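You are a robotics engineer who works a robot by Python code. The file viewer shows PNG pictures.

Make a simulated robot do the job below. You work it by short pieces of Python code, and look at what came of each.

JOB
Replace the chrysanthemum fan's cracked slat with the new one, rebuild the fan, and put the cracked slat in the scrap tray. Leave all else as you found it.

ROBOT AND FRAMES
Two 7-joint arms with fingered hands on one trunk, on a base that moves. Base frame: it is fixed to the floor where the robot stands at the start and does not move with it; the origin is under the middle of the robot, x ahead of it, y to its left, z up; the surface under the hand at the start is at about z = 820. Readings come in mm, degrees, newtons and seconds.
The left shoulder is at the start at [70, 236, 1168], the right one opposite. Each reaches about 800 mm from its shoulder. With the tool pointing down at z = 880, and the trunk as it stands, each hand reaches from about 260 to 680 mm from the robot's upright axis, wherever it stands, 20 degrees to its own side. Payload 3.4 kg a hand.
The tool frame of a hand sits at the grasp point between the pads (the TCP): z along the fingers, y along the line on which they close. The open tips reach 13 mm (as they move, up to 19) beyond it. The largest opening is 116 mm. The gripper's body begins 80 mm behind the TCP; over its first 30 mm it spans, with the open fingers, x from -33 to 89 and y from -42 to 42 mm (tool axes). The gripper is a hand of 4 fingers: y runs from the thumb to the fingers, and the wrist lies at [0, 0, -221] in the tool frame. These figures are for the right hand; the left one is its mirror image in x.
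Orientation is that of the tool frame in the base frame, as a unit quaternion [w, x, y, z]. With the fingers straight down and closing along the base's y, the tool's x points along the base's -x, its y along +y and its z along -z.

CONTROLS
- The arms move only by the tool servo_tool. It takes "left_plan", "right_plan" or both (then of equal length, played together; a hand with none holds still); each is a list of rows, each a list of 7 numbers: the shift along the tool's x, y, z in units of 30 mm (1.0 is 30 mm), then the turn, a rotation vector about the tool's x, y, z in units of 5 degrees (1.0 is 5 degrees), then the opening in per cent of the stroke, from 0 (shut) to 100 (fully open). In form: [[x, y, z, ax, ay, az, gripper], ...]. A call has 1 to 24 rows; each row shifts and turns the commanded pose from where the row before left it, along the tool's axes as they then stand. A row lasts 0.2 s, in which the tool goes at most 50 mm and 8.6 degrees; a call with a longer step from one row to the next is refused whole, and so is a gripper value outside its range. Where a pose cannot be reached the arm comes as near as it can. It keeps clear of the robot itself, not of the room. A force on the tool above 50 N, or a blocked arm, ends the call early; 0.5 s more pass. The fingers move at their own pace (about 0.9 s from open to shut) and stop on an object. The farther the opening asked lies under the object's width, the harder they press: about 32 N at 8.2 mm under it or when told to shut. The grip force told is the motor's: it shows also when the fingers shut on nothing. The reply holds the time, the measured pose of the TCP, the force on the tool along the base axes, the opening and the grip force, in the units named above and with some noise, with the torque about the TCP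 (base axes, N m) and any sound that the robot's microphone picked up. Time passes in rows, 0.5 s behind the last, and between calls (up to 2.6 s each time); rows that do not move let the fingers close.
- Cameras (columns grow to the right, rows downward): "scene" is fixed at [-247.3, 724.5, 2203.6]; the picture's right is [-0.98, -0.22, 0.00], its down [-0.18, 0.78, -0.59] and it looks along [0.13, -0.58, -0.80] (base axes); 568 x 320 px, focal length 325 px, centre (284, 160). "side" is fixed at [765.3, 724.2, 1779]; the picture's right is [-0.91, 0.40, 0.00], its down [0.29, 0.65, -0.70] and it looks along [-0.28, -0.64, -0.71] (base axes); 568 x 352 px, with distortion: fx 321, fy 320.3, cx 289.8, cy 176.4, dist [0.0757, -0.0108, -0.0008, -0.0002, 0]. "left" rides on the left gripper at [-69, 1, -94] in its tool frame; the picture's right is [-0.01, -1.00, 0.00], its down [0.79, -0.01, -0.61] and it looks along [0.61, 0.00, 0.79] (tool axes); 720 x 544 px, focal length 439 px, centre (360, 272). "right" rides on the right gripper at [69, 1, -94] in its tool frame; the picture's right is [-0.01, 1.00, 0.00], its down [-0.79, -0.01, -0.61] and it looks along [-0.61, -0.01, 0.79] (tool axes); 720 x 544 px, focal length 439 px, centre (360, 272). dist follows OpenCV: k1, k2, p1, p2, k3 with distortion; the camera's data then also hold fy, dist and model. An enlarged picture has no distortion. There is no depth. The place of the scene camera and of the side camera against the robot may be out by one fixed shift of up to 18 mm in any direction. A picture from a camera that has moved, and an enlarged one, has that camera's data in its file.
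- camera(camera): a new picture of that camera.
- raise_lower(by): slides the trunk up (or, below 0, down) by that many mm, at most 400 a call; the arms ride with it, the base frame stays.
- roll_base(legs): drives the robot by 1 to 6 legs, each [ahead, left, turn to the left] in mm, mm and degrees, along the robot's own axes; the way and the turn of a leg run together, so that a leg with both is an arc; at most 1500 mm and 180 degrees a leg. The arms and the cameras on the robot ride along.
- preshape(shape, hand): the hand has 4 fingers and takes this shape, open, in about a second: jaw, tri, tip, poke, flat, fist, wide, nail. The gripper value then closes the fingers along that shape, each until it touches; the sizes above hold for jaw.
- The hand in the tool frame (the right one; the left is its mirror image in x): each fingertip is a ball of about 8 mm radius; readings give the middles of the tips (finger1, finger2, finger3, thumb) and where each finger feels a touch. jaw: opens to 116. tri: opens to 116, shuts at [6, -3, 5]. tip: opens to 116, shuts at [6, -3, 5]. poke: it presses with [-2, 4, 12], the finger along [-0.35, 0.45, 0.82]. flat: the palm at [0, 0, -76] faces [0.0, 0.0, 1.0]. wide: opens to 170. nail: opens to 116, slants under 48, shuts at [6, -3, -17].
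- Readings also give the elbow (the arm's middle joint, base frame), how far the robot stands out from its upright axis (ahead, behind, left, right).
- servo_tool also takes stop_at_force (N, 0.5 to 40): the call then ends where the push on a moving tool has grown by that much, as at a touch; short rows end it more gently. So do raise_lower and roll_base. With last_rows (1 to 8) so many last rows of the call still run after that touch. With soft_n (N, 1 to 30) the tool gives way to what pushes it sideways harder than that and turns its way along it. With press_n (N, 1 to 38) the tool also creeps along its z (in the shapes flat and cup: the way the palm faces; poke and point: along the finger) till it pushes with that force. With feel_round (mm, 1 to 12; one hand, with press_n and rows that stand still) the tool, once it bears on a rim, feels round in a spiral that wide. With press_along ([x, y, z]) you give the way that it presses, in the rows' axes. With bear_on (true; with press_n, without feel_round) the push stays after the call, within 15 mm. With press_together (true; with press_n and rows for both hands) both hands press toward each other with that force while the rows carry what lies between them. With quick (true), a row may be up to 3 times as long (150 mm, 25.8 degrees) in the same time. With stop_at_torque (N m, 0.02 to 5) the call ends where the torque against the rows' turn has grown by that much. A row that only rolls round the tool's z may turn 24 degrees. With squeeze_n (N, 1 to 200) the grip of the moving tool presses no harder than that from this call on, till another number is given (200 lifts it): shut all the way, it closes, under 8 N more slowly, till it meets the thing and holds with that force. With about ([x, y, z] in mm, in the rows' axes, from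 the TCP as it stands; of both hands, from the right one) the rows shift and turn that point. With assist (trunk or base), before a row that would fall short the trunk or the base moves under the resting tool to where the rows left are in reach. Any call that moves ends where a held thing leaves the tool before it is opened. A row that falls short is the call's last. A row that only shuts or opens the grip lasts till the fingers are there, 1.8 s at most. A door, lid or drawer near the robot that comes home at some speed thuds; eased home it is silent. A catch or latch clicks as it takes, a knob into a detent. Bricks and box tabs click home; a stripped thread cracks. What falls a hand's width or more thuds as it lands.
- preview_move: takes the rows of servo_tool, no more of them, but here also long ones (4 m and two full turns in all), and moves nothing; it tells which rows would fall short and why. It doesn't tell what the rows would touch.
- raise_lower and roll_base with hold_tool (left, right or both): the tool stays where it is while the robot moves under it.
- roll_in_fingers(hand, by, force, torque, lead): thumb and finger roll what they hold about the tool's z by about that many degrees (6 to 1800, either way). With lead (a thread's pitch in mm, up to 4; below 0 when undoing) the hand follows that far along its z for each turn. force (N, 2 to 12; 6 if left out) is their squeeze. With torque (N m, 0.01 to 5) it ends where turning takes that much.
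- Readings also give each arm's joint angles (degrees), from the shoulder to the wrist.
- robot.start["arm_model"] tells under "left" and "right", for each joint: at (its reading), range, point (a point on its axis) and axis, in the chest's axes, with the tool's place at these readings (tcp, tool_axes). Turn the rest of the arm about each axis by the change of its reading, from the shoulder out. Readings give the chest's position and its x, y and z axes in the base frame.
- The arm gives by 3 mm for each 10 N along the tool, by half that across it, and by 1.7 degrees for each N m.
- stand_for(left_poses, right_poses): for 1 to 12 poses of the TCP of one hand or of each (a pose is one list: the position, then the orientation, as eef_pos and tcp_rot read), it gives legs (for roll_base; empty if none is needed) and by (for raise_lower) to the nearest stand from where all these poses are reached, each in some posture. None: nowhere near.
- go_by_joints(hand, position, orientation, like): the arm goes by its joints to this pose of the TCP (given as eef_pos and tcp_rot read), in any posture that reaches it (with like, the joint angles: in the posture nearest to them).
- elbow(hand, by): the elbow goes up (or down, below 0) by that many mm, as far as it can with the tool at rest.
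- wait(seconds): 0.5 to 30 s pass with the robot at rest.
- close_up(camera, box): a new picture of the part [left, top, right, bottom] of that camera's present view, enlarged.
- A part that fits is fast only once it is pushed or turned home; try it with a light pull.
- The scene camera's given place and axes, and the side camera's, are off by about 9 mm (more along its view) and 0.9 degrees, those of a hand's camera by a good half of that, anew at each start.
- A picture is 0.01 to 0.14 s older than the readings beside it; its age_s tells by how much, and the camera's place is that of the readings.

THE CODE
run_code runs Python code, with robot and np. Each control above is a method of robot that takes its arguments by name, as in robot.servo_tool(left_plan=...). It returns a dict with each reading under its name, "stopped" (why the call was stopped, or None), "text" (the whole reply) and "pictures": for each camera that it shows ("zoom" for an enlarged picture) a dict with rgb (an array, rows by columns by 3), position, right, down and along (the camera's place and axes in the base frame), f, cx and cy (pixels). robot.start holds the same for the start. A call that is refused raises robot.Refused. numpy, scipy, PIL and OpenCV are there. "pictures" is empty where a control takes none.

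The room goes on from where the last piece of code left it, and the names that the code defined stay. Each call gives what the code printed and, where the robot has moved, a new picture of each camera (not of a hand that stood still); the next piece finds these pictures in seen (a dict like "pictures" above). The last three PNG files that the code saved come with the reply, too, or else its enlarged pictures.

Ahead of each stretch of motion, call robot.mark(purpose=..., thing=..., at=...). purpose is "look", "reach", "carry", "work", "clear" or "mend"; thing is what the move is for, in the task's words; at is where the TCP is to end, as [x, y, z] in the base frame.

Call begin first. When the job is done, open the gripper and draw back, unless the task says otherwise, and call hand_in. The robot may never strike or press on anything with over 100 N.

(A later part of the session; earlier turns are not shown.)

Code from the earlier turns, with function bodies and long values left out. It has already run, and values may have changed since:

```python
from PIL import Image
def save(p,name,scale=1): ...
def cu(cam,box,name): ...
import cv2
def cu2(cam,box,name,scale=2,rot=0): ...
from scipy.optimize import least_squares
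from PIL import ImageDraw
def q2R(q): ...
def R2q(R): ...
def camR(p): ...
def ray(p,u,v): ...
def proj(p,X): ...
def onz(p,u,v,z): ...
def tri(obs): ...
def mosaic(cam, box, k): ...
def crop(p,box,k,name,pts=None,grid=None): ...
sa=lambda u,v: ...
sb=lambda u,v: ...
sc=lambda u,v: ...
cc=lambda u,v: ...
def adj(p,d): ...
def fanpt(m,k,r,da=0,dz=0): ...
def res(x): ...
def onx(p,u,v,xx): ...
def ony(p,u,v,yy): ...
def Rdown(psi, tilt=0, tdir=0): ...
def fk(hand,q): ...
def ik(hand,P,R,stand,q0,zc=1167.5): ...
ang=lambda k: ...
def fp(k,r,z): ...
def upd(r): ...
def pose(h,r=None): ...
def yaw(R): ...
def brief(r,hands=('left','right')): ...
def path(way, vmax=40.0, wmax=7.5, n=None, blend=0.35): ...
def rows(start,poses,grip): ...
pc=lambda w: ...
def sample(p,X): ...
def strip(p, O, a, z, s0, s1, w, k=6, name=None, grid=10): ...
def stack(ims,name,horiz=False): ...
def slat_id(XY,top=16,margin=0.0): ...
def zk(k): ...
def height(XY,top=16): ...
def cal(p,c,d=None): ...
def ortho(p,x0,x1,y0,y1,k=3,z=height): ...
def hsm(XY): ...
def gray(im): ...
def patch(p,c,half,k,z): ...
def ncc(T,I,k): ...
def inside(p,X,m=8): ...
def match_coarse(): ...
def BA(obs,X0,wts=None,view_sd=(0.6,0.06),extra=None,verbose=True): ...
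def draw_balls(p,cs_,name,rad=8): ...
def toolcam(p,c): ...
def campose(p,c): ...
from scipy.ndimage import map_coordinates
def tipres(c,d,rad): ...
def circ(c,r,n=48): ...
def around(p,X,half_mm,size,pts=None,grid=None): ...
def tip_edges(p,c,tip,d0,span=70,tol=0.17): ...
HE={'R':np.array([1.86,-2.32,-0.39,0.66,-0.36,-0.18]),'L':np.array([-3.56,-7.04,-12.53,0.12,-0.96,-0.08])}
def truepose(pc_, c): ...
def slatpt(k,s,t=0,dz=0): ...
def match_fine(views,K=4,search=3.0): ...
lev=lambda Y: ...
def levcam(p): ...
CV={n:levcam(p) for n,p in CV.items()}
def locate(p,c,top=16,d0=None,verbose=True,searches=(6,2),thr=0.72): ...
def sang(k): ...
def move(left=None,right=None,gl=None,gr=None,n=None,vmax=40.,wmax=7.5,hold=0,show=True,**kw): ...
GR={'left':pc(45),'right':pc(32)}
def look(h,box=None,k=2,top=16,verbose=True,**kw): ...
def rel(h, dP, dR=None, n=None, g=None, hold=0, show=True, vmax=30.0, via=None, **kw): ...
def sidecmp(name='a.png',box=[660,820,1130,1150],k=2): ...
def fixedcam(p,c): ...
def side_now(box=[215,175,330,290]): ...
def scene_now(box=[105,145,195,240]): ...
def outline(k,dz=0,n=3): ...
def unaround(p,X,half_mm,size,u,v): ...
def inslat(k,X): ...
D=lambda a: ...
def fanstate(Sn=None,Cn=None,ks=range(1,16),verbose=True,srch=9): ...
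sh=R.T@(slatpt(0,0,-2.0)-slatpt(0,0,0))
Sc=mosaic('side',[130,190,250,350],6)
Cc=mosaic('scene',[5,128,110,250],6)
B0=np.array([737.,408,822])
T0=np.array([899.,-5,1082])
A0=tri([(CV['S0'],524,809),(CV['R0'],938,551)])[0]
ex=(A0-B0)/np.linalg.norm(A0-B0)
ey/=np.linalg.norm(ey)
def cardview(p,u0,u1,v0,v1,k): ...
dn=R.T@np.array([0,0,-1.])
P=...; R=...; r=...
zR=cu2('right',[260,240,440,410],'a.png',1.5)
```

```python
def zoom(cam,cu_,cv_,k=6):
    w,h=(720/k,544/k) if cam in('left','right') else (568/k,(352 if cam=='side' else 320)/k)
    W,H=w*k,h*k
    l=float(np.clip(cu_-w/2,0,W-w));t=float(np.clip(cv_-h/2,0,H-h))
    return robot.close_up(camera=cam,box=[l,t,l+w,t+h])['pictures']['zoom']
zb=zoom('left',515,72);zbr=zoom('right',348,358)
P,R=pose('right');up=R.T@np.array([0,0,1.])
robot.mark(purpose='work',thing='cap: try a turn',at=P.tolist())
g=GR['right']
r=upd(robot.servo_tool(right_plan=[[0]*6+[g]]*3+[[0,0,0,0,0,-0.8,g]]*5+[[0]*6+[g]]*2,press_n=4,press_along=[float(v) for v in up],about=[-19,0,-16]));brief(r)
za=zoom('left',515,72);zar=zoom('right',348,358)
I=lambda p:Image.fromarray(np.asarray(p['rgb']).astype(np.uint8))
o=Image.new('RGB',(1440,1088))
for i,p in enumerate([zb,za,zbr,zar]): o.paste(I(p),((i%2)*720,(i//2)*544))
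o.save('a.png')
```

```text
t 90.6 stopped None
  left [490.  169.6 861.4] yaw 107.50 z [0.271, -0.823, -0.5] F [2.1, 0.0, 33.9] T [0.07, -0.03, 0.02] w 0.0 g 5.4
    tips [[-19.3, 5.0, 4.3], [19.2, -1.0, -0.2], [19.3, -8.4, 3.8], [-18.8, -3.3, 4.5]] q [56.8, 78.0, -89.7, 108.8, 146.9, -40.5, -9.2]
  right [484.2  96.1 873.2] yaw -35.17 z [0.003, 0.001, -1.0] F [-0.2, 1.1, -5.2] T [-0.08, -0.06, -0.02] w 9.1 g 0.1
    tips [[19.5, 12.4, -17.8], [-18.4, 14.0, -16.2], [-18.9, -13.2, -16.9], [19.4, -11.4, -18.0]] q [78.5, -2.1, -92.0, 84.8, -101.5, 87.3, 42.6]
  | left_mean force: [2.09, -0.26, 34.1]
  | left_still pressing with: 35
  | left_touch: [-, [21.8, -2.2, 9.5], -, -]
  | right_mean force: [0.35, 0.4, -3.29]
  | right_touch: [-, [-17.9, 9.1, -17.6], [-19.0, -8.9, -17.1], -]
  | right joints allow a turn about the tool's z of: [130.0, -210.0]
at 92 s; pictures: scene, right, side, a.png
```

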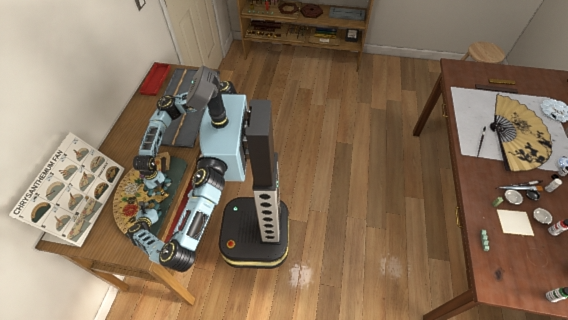

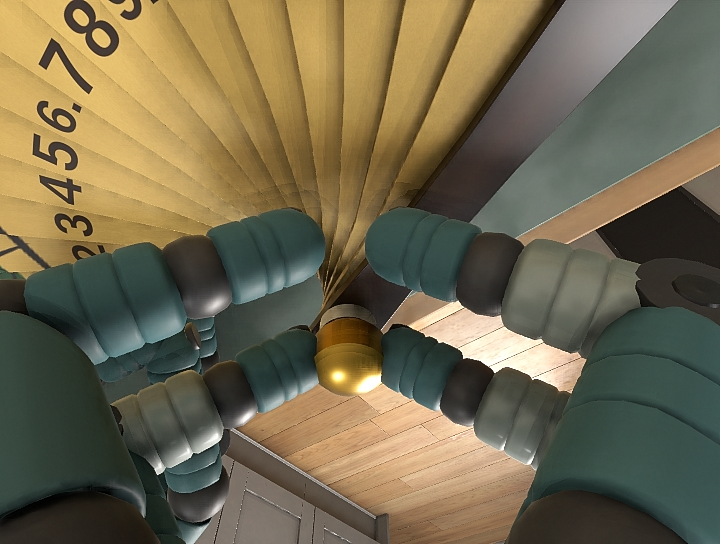

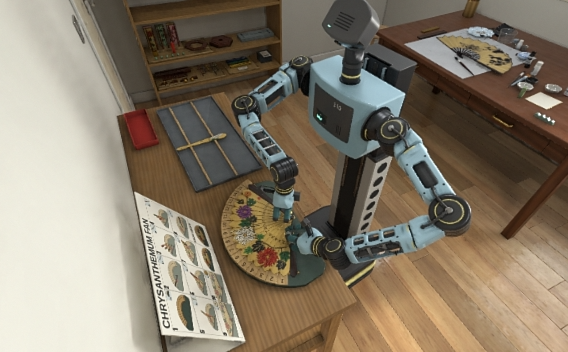

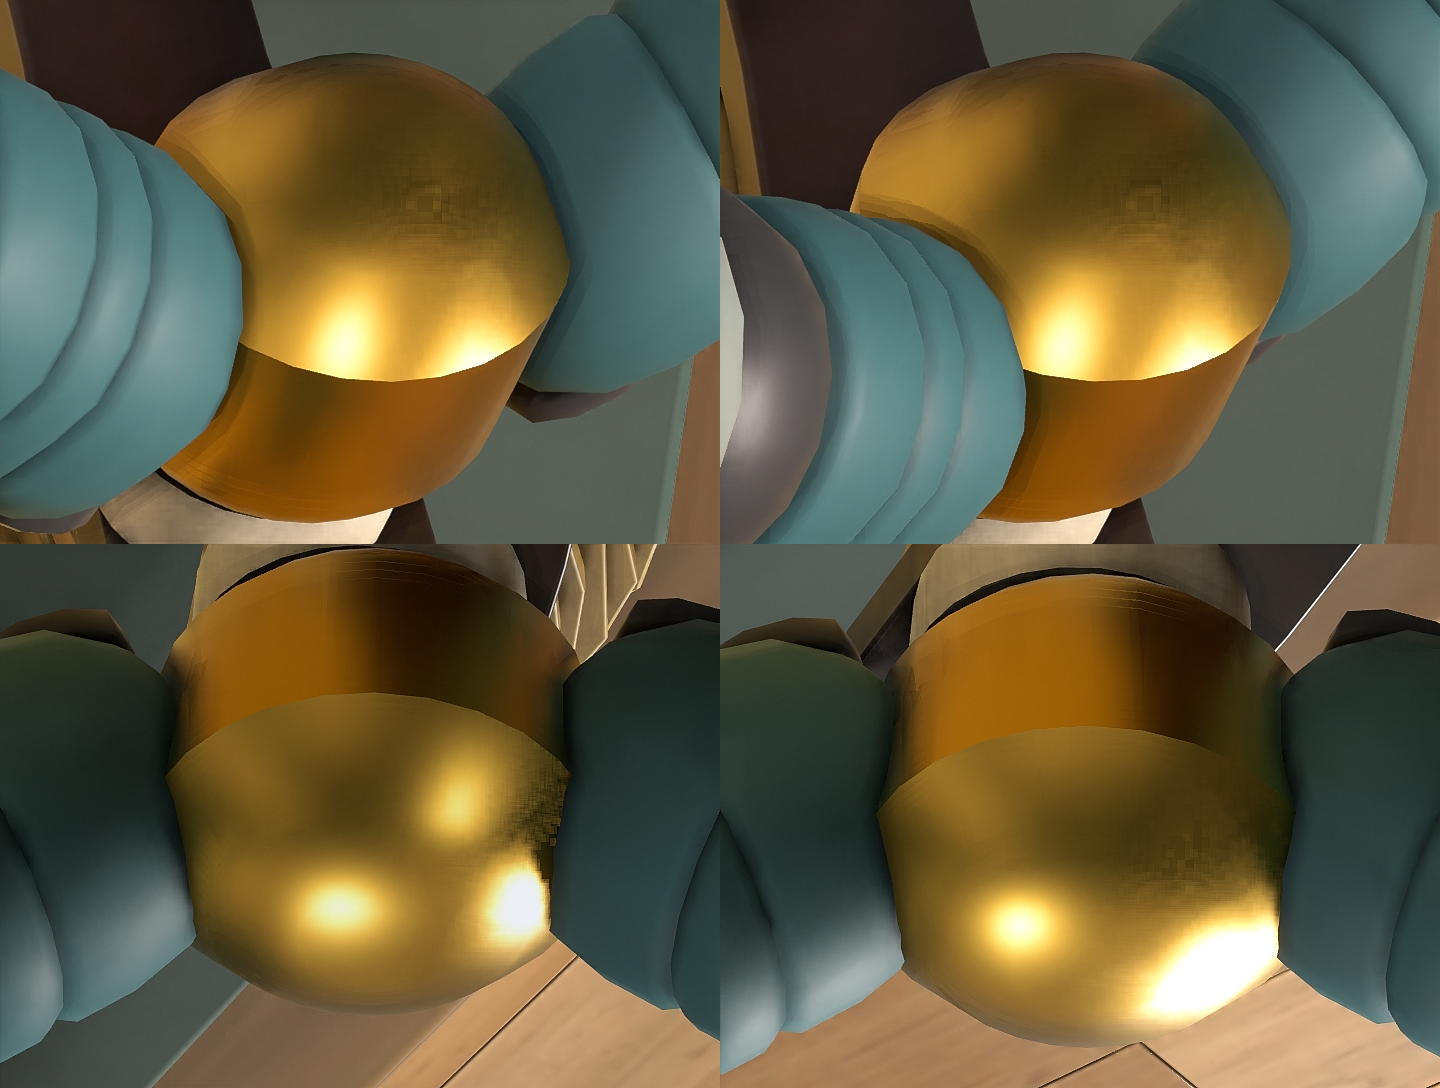

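```python
import matplotlib;matplotlib.use('Agg');import matplotlib.pyplot as plt
def edge_curve(p,xs,y0,y1):
    g=cv2.GaussianBlur(np.asarray(p['rgb']).astype(np.float32),(0,0),1.0);out=[]
    for x_ in xs:
        d=np.linalg.norm(g[y0+1:y1+1,x_]-g[y0-1:y1-1,x_],axis=1);i=np.argmax(d);w=d[max(i-2,0):i+3]**2
        out.append(y0+(np.arange(max(i-2,0),max(i-2,0)+len(w))*w).sum()/w.sum())
    return np.array(out)
fig,ax=plt.subplots(2,1,figsize=(12,8))
xs=np.arange(310,500)
for p,l in ((zb,'before'),(za,'after')):
    y=edge_curve(p,xs,335,395);ax[0].plot(xs,y-np.polyval(np.polyfit(xs,y,4),xs),label=l);print(y.max())
xs=np.arange(250,500)
for p,l,y0 in ((zbr,'before',135),(zar,'after',170)):
    y=edge_curve(p,xs,y0,y0+48);ax[1].plot(xs,np.clip(y-np.polyval(np.polyfit(xs,y,4),xs),-2,2),label=l)
ax[0].legend();plt.savefig('a.png')
```

```text
Traceback (most recent call last):
  File "code58", line 2, in <module>
    import matplotlib;matplotlib.use('Agg');import matplotlib.pyplot as plt
    ^^^^^^^^^^^^^^^^^
ModuleNotFoundError: No module named 'matplotlib'
at 92 s; pictures: none, as the robot has not moved
```

```python
def edge_curve(p,xs,y0,y1):
    g=cv2.GaussianBlur(np.asarray(p['rgb']).astype(np.float32),(0,0),1.0);out=[]
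    for x_ in xs:
        d=np.linalg.norm(g[y0+1:y1+1,x_]-g[y0-1:y1-1,x_],axis=1);i=np.argmax(d);w=d[max(i-2,0):i+3]**2
        out.append(y0+(np.arange(max(i-2,0),max(i-2,0)+len(w))*w).sum()/w.sum())
    return np.array(out)
im=Image.new('RGB',(1300,700),'white');d=ImageDraw.Draw(im)
xs=np.arange(310,500)
for p,col in ((zb,'blue'),(za,'red')):
    y=edge_curve(p,xs,335,395);e=y-np.polyval(np.polyfit(xs,y,4),xs);print(y.max());d.line([((x_-310)*6,170+v*100) for x_,v in zip(xs,e)],fill=col)
xs=np.arange(250,500)
for p,col,y0 in ((zbr,'blue',138),(zar,'red',172)):
    y=edge_curve(p,xs,y0,y0+45);e=np.clip(y-np.polyval(np.polyfit(xs,y,4),xs),-1.6,1.6);d.line([((x_-250)*5,520+v*100) for x_,v in zip(xs,e)],fill=col)
im.save('a.png')
```

```text
381.42717283451225
380.83386124671307
at 92 s; pictures: a.png
```

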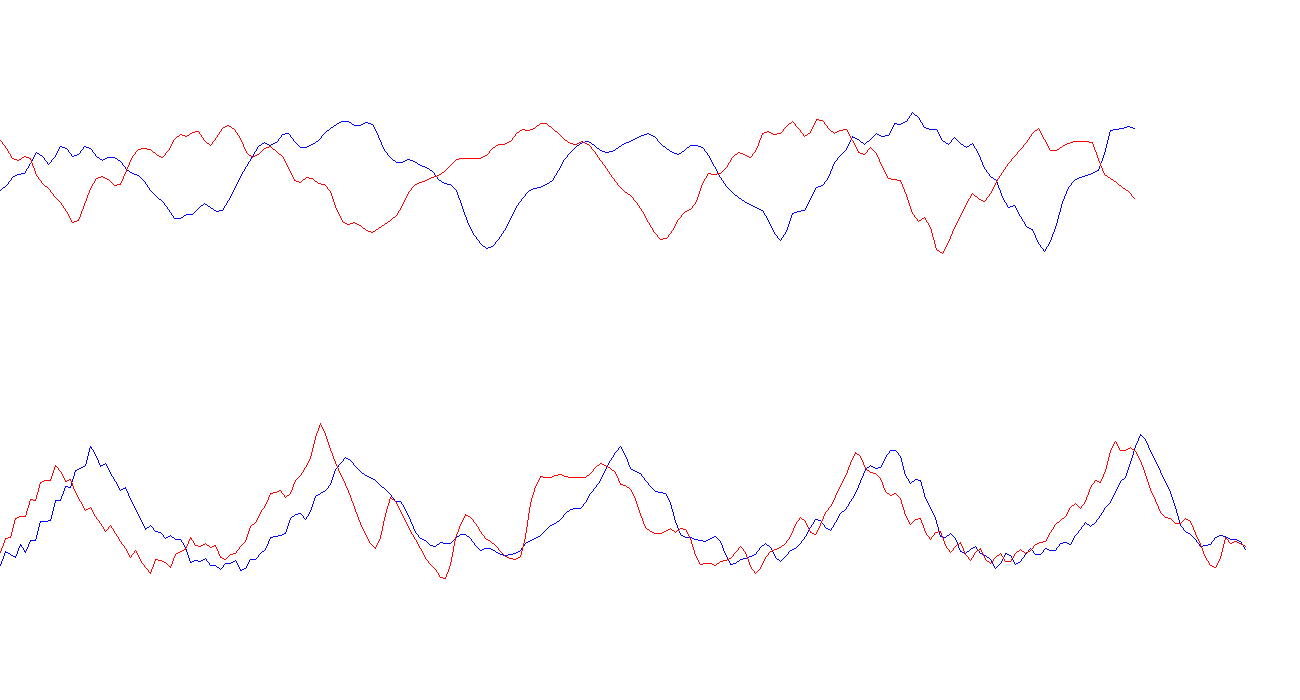

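```python
zb=zoom('left',512,105)
P,R=pose('right');up=R.T@np.array([0,0,1.])
robot.mark(purpose='work',thing='cap: unscrew',at=P.tolist())
r=upd(robot.servo_tool(right_plan=[[0,0,0,0,0,-25.7/25,g]]*5+[[0]*6+[g]]*2,press_n=4,press_along=[float(v) for v in up],about=[-19,0,-16]));brief(r)
za=zoom('left',512,105)
stack([I(zb),I(za)],'a.png',True)
```

```text
t 96.1 stopped None
  left [490.  169.6 861.3] yaw 107.40 z [0.272, -0.822, -0.501] F [2.5, 1.0, 34.7] T [0.15, 0.02, 0.0] w 0.0 g 5.3
    tips [[-19.3, 5.0, 4.3], [19.2, -1.0, -0.2], [19.3, -8.4, 3.8], [-18.8, -3.3, 4.5]] q [56.8, 78.0, -89.7, 108.8, 146.8, -40.5, -9.1]
  right [486.6 101.2 874.3] yaw -8.95 z [0.0, -0.0, -1.0] F [-0.1, -1.4, -6.0] T [0.0, -0.12, 0.03] w 9.1 g 0.1
    tips [[19.5, 12.4, -17.8], [-18.4, 14.0, -16.2], [-18.9, -13.2, -16.9], [19.4, -11.4, -18.0]] q [79.8, -3.9, -93.1, 81.8, -99.9, 86.3, 15.5]
  | left_mean force: [2.11, 0.59, 34.25]
  | left_still pressing with: 35
  | left_touch: [-, [22.3, -1.8, 9.3], -, -]
  | right_mean force: [-0.59, -0.52, -4.12]
  | right_touch: [-, [-18.8, 8.9, -16.9], [-19.0, -9.2, -17.3], -]
  | right joints allow a turn about the tool's z of: [160.0, -180.0]
at 97 s; pictures: scene, right, side, a.png
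```

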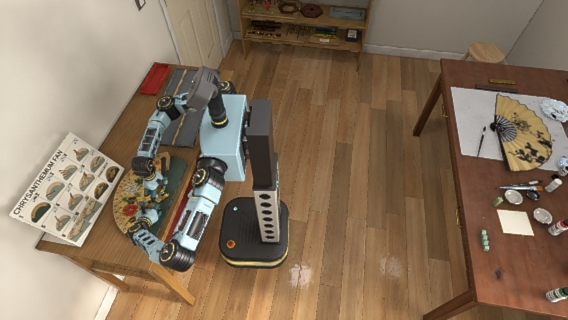

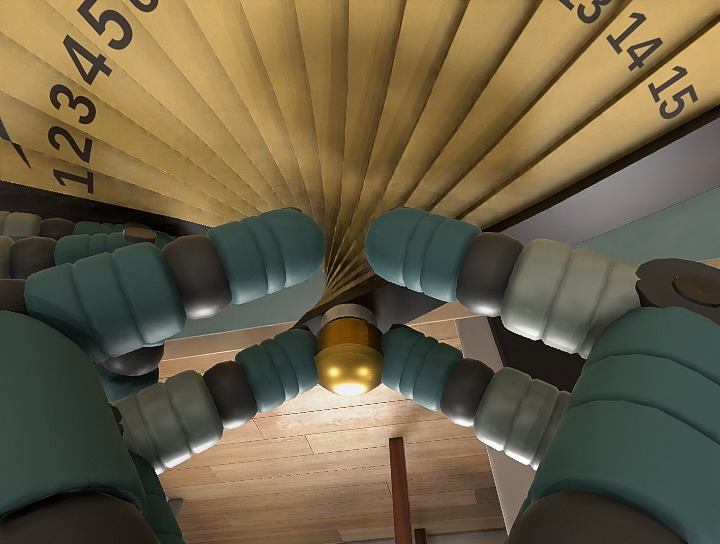

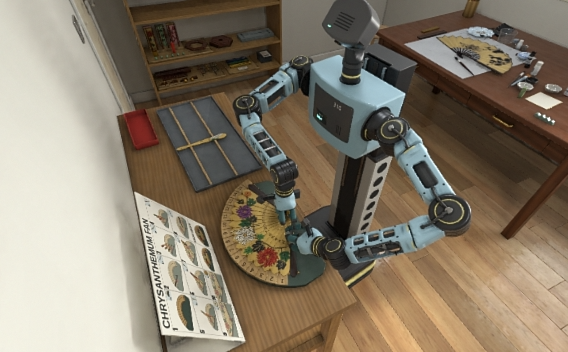

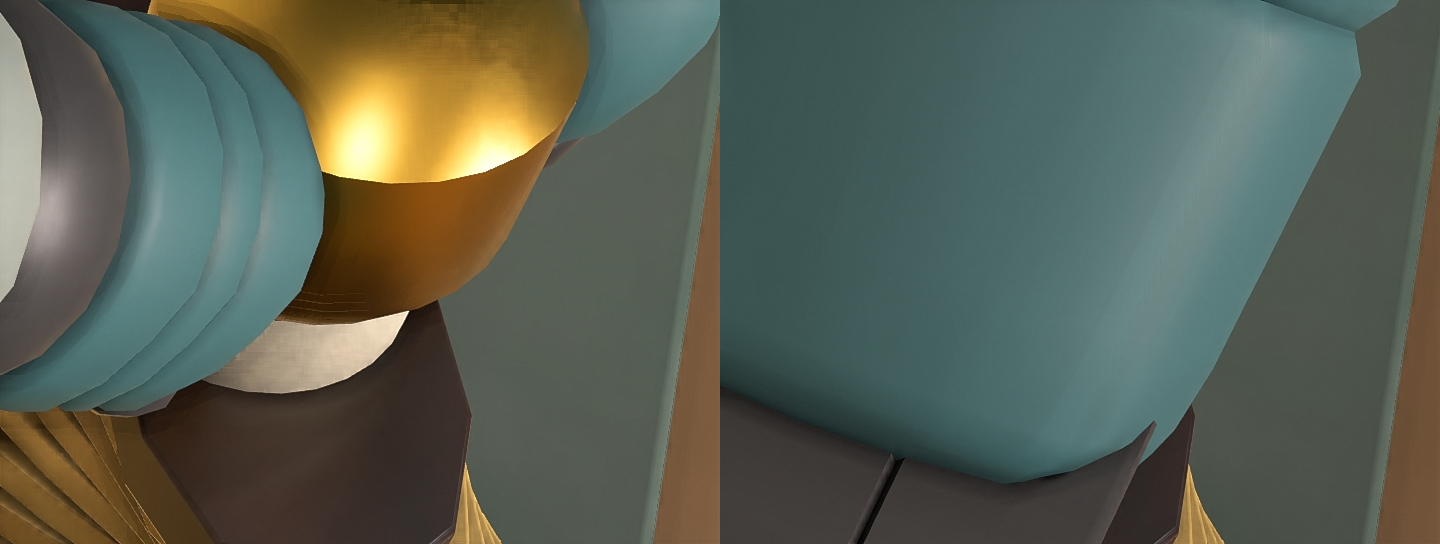

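```python
P,R=pose('right')
robot.mark(purpose='work',thing='cap: feel whether it is threaded',at=P.tolist())
r=upd(robot.servo_tool(right_plan=[[0,0,0,0,0,1.4,g]]*5+[[0,0,0,0,0,0.7,g]]*10,stop_at_torque=0.1,about=[-19,0,-16]));brief(r)
za=zoom('left',512,105)
stack([I(zb),I(za)],'a.png',True)
```

```text
t 101.5 stopped stopped in row 15 (right hand): the torque grew by the amount asked; the commanded pose is now the measured one
  left [489.9 169.6 861.3] yaw 107.40 z [0.272, -0.822, -0.501] F [2.3, -0.5, 34.8] T [0.08, 0.05, 0.0] w 0.0 g 4.8
    tips [[-19.3, 5.0, 4.3], [19.2, -1.0, -0.2], [19.3, -8.4, 3.8], [-18.8, -3.3, 4.5]] q [56.8, 78.0, -89.7, 108.8, 146.8, -40.5, -9.1]
  right [471.8  87.2 873.8] yaw -79.13 z [0.0, -0.0, -1.0] F [0.9, -1.4, -1.9] T [-0.03, 0.01, 0.11] w 9.1 g 0.0
    tips [[19.5, 12.4, -17.8], [-18.6, 13.1, -16.0], [-18.9, -13.2, -16.9], [19.4, -11.4, -18.0]] q [76.6, -0.8, -90.8, 88.4, -103.5, 89.2, 88.6]
  | left_still pressing with: 35
  | left_touch: [-, [22.7, -1.5, 9.0], -, -]
  | right_touch: [-, [-18.8, 9.2, -17.1], [-18.2, -9.4, -17.2], -]
  | right joints allow a turn about the tool's z of: [100.0, -260.0]
  | stopped in row 15 (right hand): the torque grew by the amount asked; the commanded pose is now the measured one
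at 102 s; pictures: scene, right, side, a.png
```

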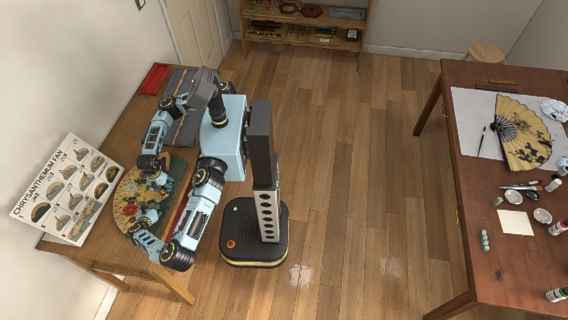

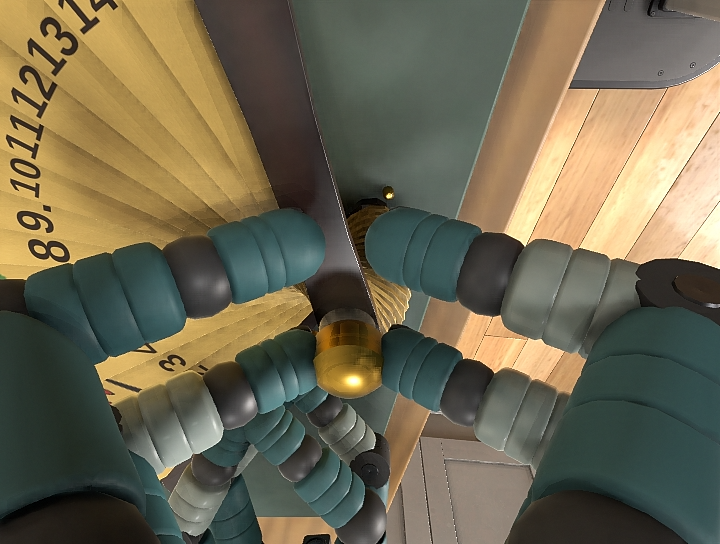

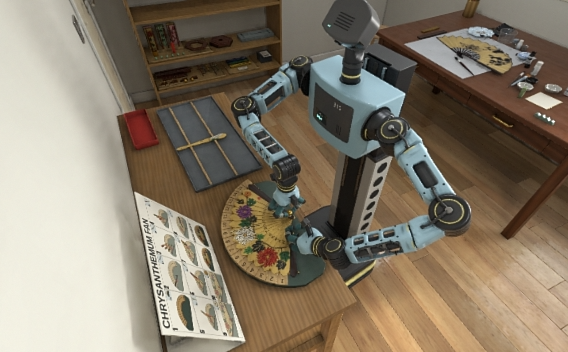

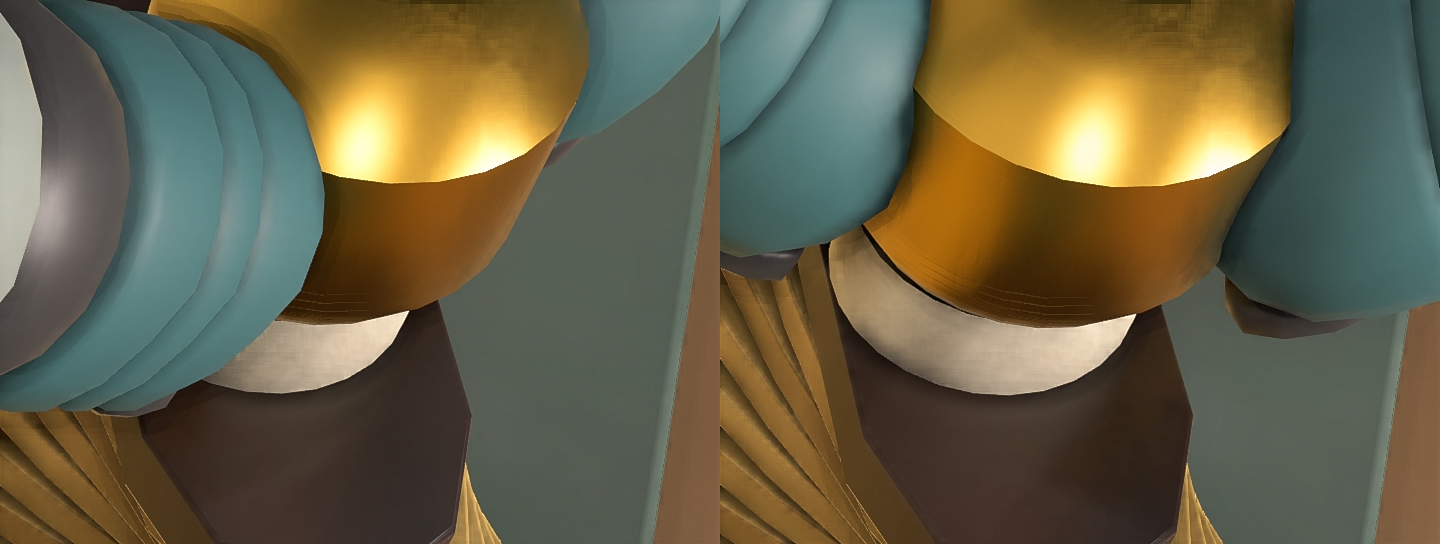

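```python
zTight=za
def fl(a): return [float(v) for v in a]
def holddown(F,n=2):
    P,R=pose('left');dn=R.T@np.array([0,0,-1.])
    return upd(robot.servo_tool(left_plan=[[0]*7]*n,press_n=F,press_along=fl(dn),bear_on=True))
robot.mark(purpose='work',thing='lower guard: hold the fan down',at=pose('left')[0].tolist())
r=holddown(16)
AB=[-18.8,0,-16.5]
def turnrows(deg,g,step=8.3):
    # deg>0: counter-clockwise seen from above
    n=int(np.ceil(abs(deg)/step+0.8));v=np.ones(n);v[0]=0.6;v[-1]=0.6;v*=deg/v.sum()
    return [[0,0,0,0,0,float(-a/5),g] for a in v]
pr=turnrows(106,g);print(robot.preview_move(right_plan=pr,about=AB)['text'])
```

```text
every row is in reach
right fingertips at the last pose, as now bent (base frame): [[509.0, 114.0, 891.0], [475.0, 96.0, 890.0], [463.0, 119.0, 890.0], [498.0, 135.0, 891.0]]
at 105 s; pictures: scene, side
```

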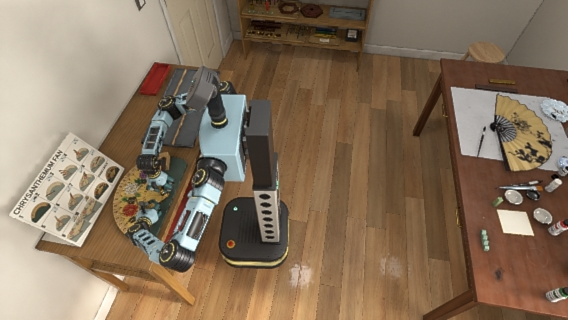

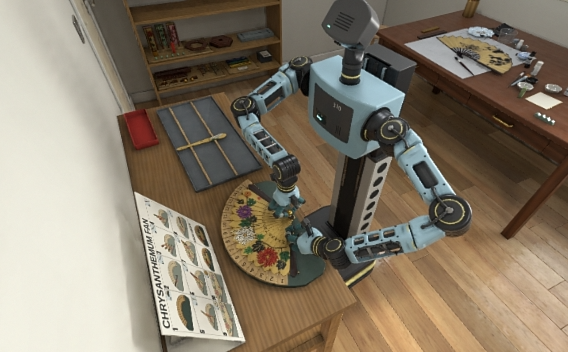

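```python
P,R=pose('right');up=R.T@np.array([0,0,1.])
robot.mark(purpose='work',thing='cap: unscrew',at=(P+R@np.array(AB)+19*D(27)*1+[0,0,-16.5]).tolist())
r=upd(robot.servo_tool(right_plan=pr,press_n=3,press_along=fl(up),about=AB));brief(r);TURNED=106
cu2('side',[270,170,335,255],'a.png',2);cu2('right',[260,240,440,410],'b.png',1.3)
```

```text
t 108.3 stopped None
  left [490.7 170.8 865. ] yaw 107.75 z [0.269, -0.821, -0.503] F [2.0, 2.2, 14.3] T [0.12, -0.02, -0.02] w 0.0 g 6.6
    tips [[-19.3, 5.0, 4.3], [18.6, -1.1, 0.7], [18.4, -7.3, 4.8], [-18.8, -3.3, 4.5]] q [56.8, 78.3, -89.6, 109.3, 146.4, -40.4, -8.5]
  right [486.  114.9 873.7] yaw 27.29 z [0.005, 0.003, -1.0] F [-2.3, -5.1, -2.2] T [0.08, -0.11, 0.03] w 9.2 g 0.1
    tips [[19.5, 12.4, -17.8], [-19.3, 13.4, -17.0], [-18.9, -13.2, -16.9], [19.4, -11.4, -18.0]] q [81.5, -6.4, -94.9, 79.3, -97.9, 84.5, -20.7]
  | left_still pressing with: 16
  | left_touch: [-, [20.1, -2.9, 6.3], -, -]
  | right_touch: [-, [-17.8, 9.3, -16.5], [-18.6, -8.9, -18.0], -]
  | right joints allow a turn about the tool's z of: [210.0, -150.0]
at 108 s; pictures: scene, right, side, a.png, b.png
```

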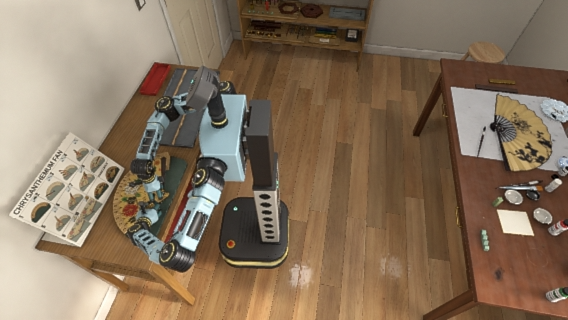

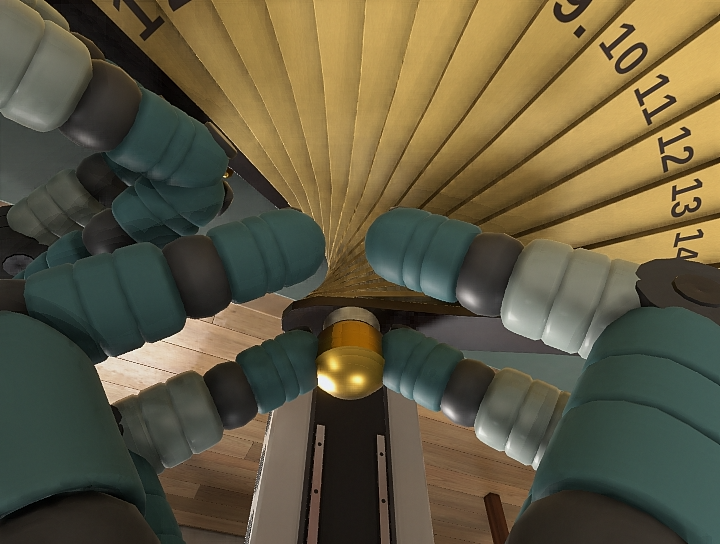

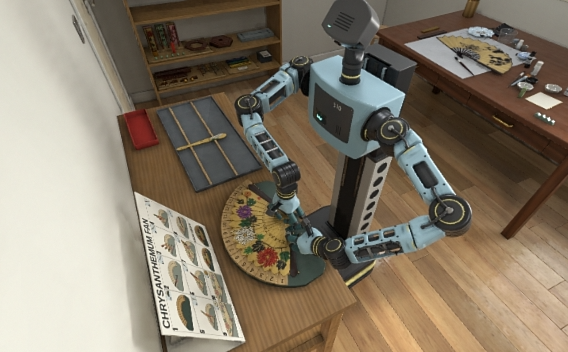

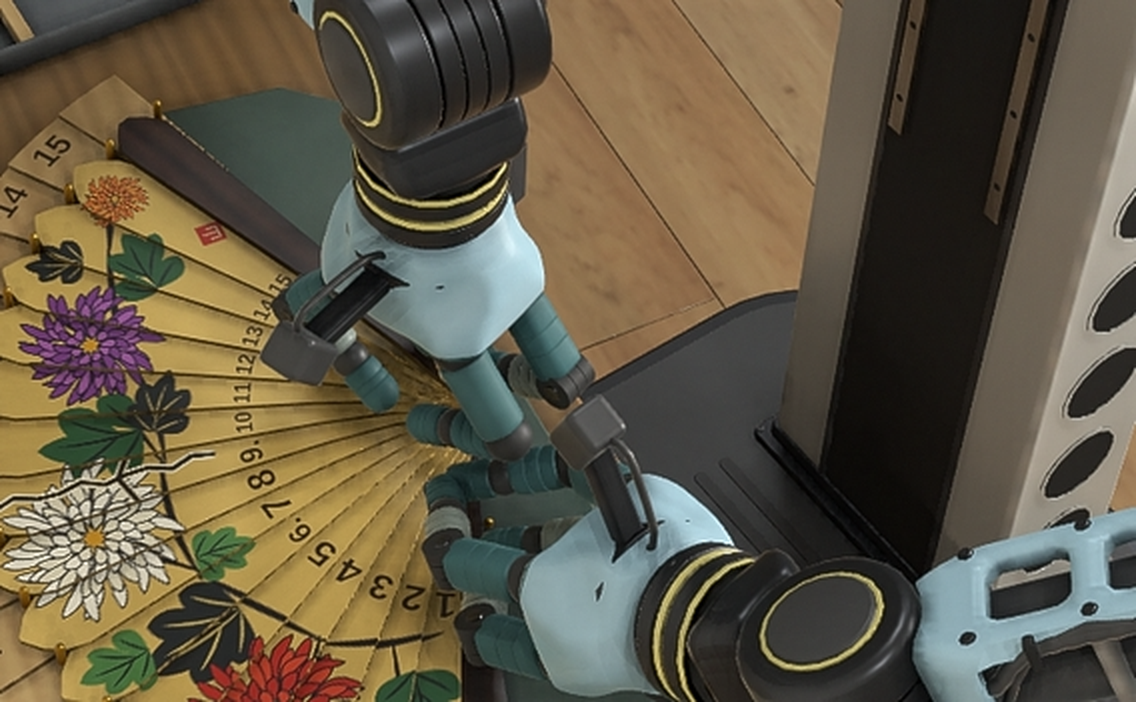

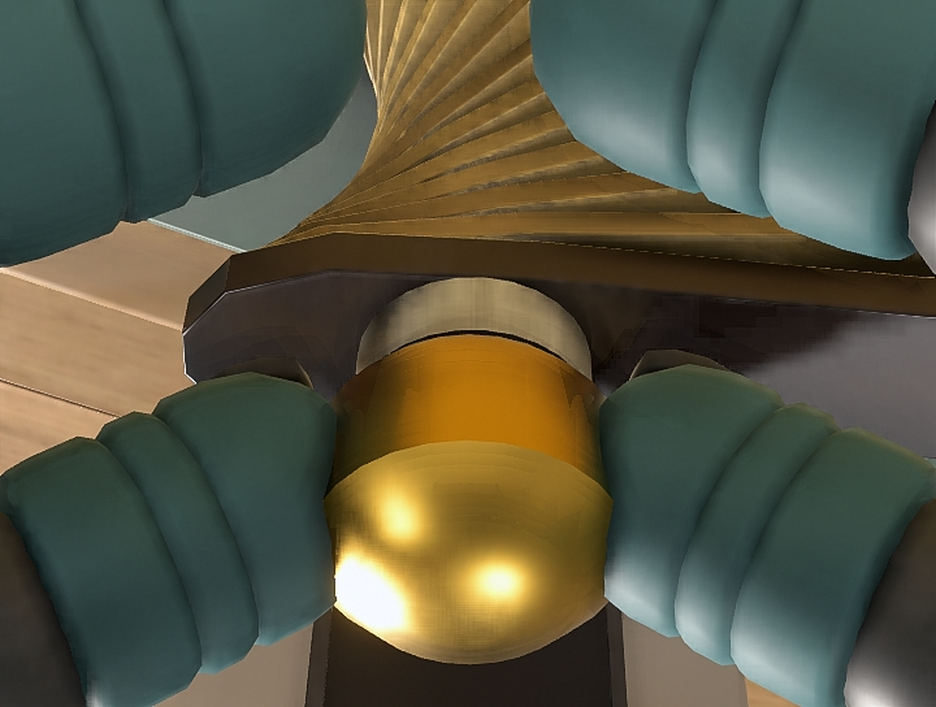

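```python
AB=[-18.2,0,-16.5]
def backrows(deg,g,step=22):
    n=int(np.ceil(abs(deg)/step+1));v=np.ones(n);v[0]=0.5;v[-1]=0.5;v*=deg/v.sum()
    return [[0,0,0,0,0,float(-a/5),g] for a in v]
P,R=pose('right');go=pc(30)
robot.mark(purpose='reach',thing='cap: new grip for the next stroke',at=(P+R@np.array(AB)+19*D(207)+[0,0,-16.5]).tolist())
r=upd(robot.servo_tool(right_plan=[[0]*6+[go]]+backrows(-180,go),about=AB,quick=True));GR['right']=go;brief(r)
zr=zoom('right',349,358,4);zl=zoom('left',512,90,4)
stack([I(zr),I(zl)],'a.png',True)
```

```text
t 112.0 stopped None
  left [490.3 170.8 864.8] yaw 107.75 z [0.269, -0.821, -0.503] F [1.4, 1.3, 14.5] T [0.07, -0.01, 0.0] w 0.0 g 5.3
    tips [[-19.3, 5.0, 4.3], [18.6, -1.1, 0.7], [18.4, -7.3, 4.8], [-18.8, -3.3, 4.5]] q [56.8, 78.4, -89.6, 109.4, 146.3, -40.4, -8.4]
  right [453.8  98.6 874.4] yaw -152.82 z [-0.001, -0.004, -1.0] F [-0.3, -0.2, 0.0] T [0.02, 0.01, 0.0] w 29.8 g 0.0
    tips [[18.8, 22.8, -17.3], [-19.3, 23.2, -16.2], [-18.1, -23.1, -18.4], [18.8, -23.3, -17.2]] q [72.4, -3.3, -87.5, 88.8, -107.6, 93.2, 164.3]
  | left_still pressing with: 16
  | left_touch: [-, [21.5, -1.9, 8.4], -, -]
  | right joints allow a turn about the tool's z of: [10.0, -330.0]
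at 112 s; pictures: scene, right, side, a.png
```

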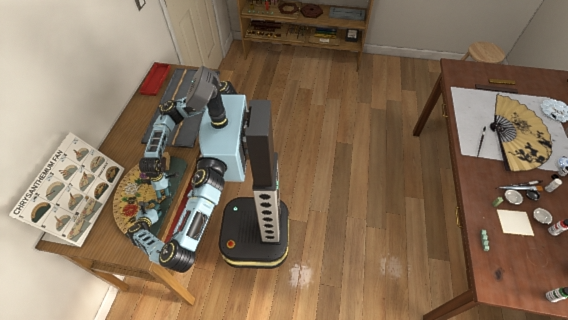

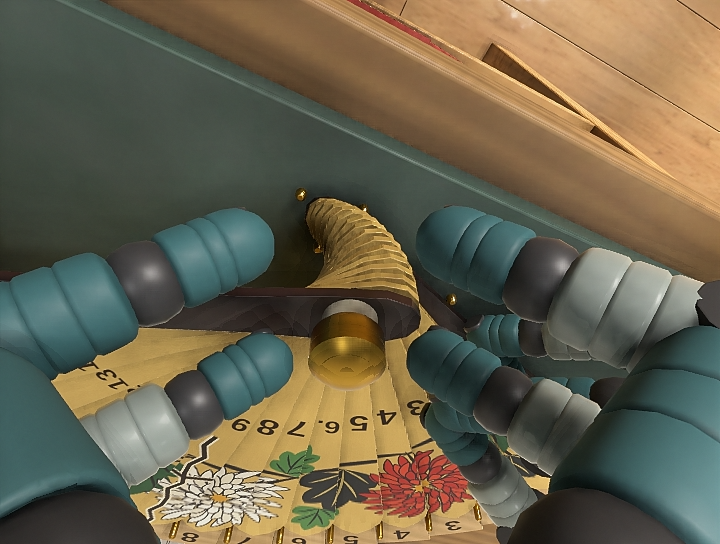

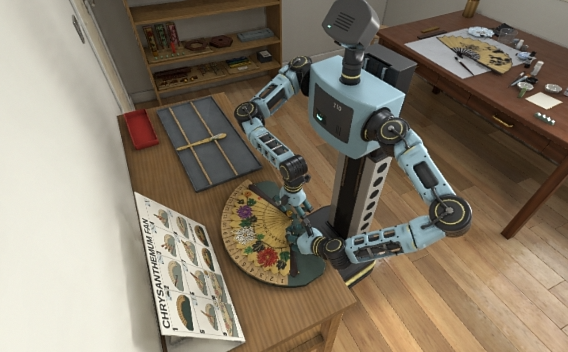

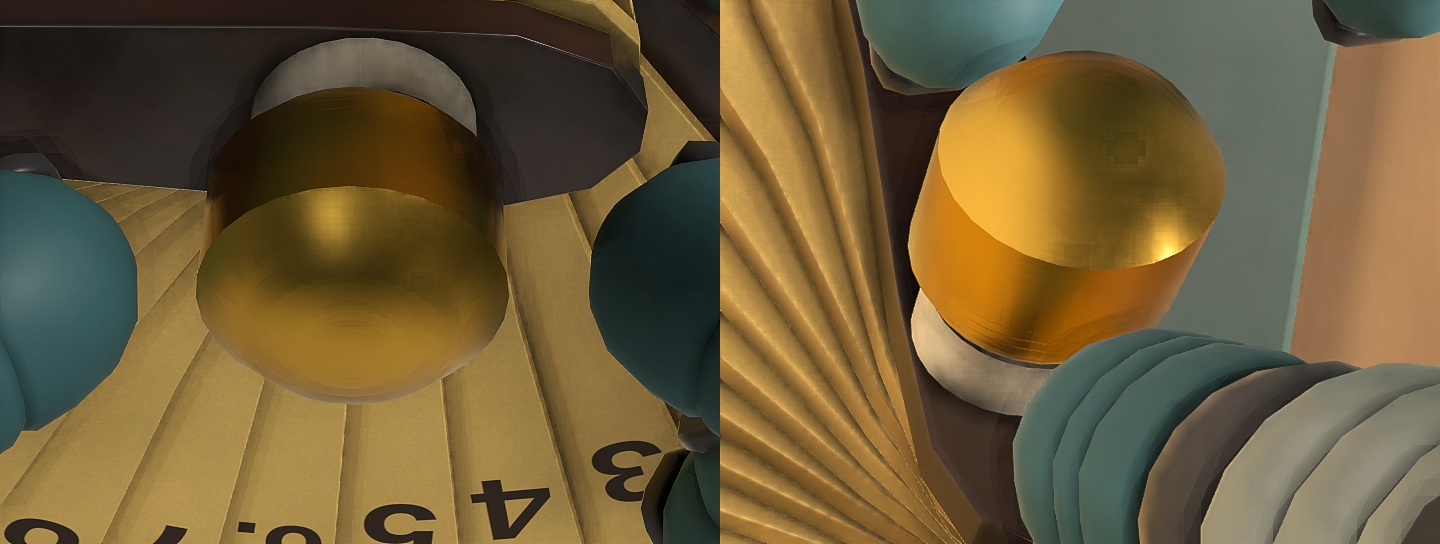

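```python
def edgefit(p,model,x0,rng=(14,7,3),prior=None,blur=1.0,ming=2.0,ret=False):
    # model(x)->(points Nx3, tangents Nx3); fits x so the projected curve lies on picture edges
    im=cv2.GaussianBlur(np.sqrt(np.asarray(p['rgb']).astype(np.float32))*16,(0,0),blur);x=np.array(x0,float);H,W=im.shape[:2]
    for R_ in rng:
        X,T=model(x);uv=proj(p,X);t=proj(p,X+0.05*T)-uv;t/=np.linalg.norm(t,axis=1)[:,None];n=np.c_[t[:,1],-t[:,0]]
        s=np.arange(-R_-1,R_+1.01,0.5)
        col=0
        for o in (-1.5,0,1.5):
            q=uv[:,None]+s[None,:,None]*n[:,None]+o*t[:,None]
            col=col+np.stack([map_coordinates(im[...,j],[q[...,1]-.5,q[...,0]-.5],order=1,mode='nearest') for j in range(3)],-1)/3
        g=np.linalg.norm(col[:,4:]-col[:,:-4],axis=2);s2=s[2:-2]
        i=np.argmax(g*np.exp(-0.5*(s2/(1.2*R_))**2),1);i=np.clip(i,1,len(s2)-2);k=np.arange(len(i))
        a,b,c=g[k,i-1],g[k,i],g[k,i+1];off=s2[i]+0.5*np.clip(0.5*(a-c)/np.minimum(a-2*b+c,-1e-6),-1,1)
        ok=(b>ming*2)&(uv[:,0]>3)&(uv[:,0]<W-3)&(uv[:,1]>3)&(uv[:,1]<H-3);E=uv+off[:,None]*n
        def fn(y):
            r=((proj(p,model(y)[0])-E)*n).sum(1)[ok]
            return r if prior is None else np.r_[r,(y-np.array(x0))/np.array(prior)]
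        so=least_squares(fn,x,loss='cauchy',f_scale=max(0.7,R_/5));x=so.x
    rr=so.fun[:ok.sum()];info=dict(n=int(ok.sum()),inl=int((np.abs(rr)<1.2).sum()),med=round(float(np.median(np.abs(rr))),2))
    return (x,info,E[ok]) if ret else (x,info)
def arc(c,r,a0,a1,n=50,ex=np.array([1.,0,0]),ey=np.array([0,1.,0])):
    th=np.radians(np.linspace(a0,a1,n))[:,None];return np.array(c)+r*(np.cos(th)*ex+np.sin(th)*ey),-np.sin(th)*ex+np.cos(th)*ey
def tc(p,c='R'): return cal(toolcam(p,c),c,HE[c])
def show(p,pts,name=None,col=(0,255,255)):
    im=I(p);d=ImageDraw.Draw(im)
    for u,v in proj(p,np.vstack(pts)): d.ellipse([u-1,v-1,u+1,v+1],fill=col)
    if name: im.save(name)
    return im
RCAP=9.7
def cap_in_hand(p,span=100,x0=(-18.5,0,-20)):
    q=tc(p);best=None
    for dx in (-3,0,3):
      for dy in (-1.5,0,1.5):
        x,info=edgefit(q,lambda y:arc(y,RCAP,-span,span),np.array(x0)+[dx,dy,0],rng=(20,8,3),prior=[4,4,4])
        if best is None or (info['inl'],-info['med'])>(best[1]['inl'],-best[1]['med']): best=(x,info)
    return best[0],best[1],show(q,[arc(best[0],RCAP,0,360,60)[0]])
ims=[]
for p,sp in ((zr,100),(zar,60),(zbr,60),(zR,60)):
    x_,info,im=cap_in_hand(p,sp);print(x_,info);ims.append(im)
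stack(ims[:2],'a.png',True)
```

```text
[-14.35  -0.33 -21.1 ] {'n': 50, 'inl': 50, 'med': 0.24}
[-16.5    0.13 -21.14] {'n': 47, 'inl': 47, 'med': 0.33}
[-17.13   0.2  -18.74] {'n': 50, 'inl': 50, 'med': 0.29}
[-17.37   0.01 -18.56] {'n': 50, 'inl': 50, 'med': 0.14}
at 112 s; pictures: a.png
```

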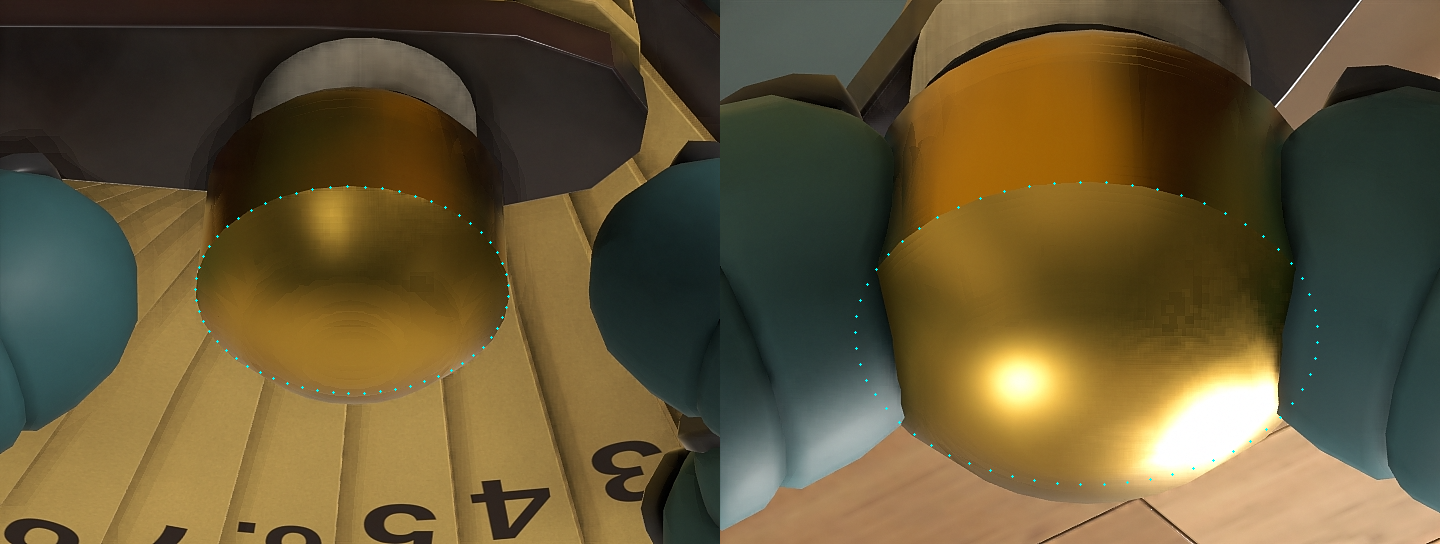

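```python
RCAP=9.85;CAPT=np.array([-18.5,0.1,-20.3]);GC=pc(8)
def cap_regrip(verbose=True):
    z=zoom('right',349,358,4);x_,info,im=cap_in_hand(z,100,CAPT);d=x_-CAPT
    print('cap at',x_,info)
    assert info['inl']>40 and np.linalg.norm(d)<5
    P,R=pose('right')
    robot.mark(purpose='reach',thing='cap',at=(P+R@d).tolist())
    r=upd(robot.servo_tool(right_plan=[fl(np.r_[d/30,0,0,0,pc(27)]),[0]*6+[GC]],squeeze_n=20));GR['right']=GC
    z=zoom('right',349,358,4);x2,info,im=cap_in_hand(z,60,CAPT);print('gripped',x2,info,r['right_wrist_force'],r['right_fingertips'][1:3])
    return x2
def stroke(deg,F,ab,**kw):
    P,R=pose('right');up=R.T@np.array([0,0,1.]);a=yaw(R)+deg
    robot.mark(purpose='work',thing='cap: unscrew' if deg>0 else 'cap: screw on',at=(P+R@np.array([ab[0],0,0])-ab[0]*D(a)).tolist())
    r=upd(robot.servo_tool(right_plan=turnrows(deg,GC),press_n=abs(F),press_along=fl(up*np.sign(F)),about=fl(ab),**kw))
    brief(r,('right',));P2,R2=pose('right');print('axis moved',P2+R2@ab-(P+R@ab));return r
x2=cap_regrip()
r=stroke(180,3,np.array([-18.5,0.1,-16.5]));TURNED+=180
cu2('right',[260,240,440,410],'b.png',1.3)
```

```text
cap at [-15.66  -0.39 -19.99] {'n': 50, 'inl': 50, 'med': 0.27}
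gripped [-18.7   -0.61 -20.93] {'n': 50, 'inl': 48, 'med': 0.24} [0.1, -1.3, -2.0] [[-19.3, 13.8, -17.5], [-19.2, -16.1, -18.2]]
t 119.4 stopped None
  right [485.7 114.2 872.9] yaw 26.96 z [-0.001, -0.002, -1.0] F [1.8, -0.5, -1.5] T [0.0, -0.08, 0.02] w 11.3 g 14.4
    tips [[18.6, 5.5, -22.4], [-19.3, 13.8, -17.5], [-19.7, -15.4, -18.4], [18.5, -9.5, -20.9]] q [82.0, -6.4, -95.4, 79.5, -97.1, 84.2, -20.2]
  | left_still pressing with: 16
  | left_touch: [-, [22.4, -2.3, 8.5], -, -]
  | right_touch: [-, [-19.1, 9.3, -19.4], [-17.5, -10.0, -19.7], -]
  | right joints allow a turn about the tool's z of: [190.0, -150.0]
axis moved [ 1.4  -1.05 -0.8 ]
at 120 s; pictures: scene, right, side, b.png
```

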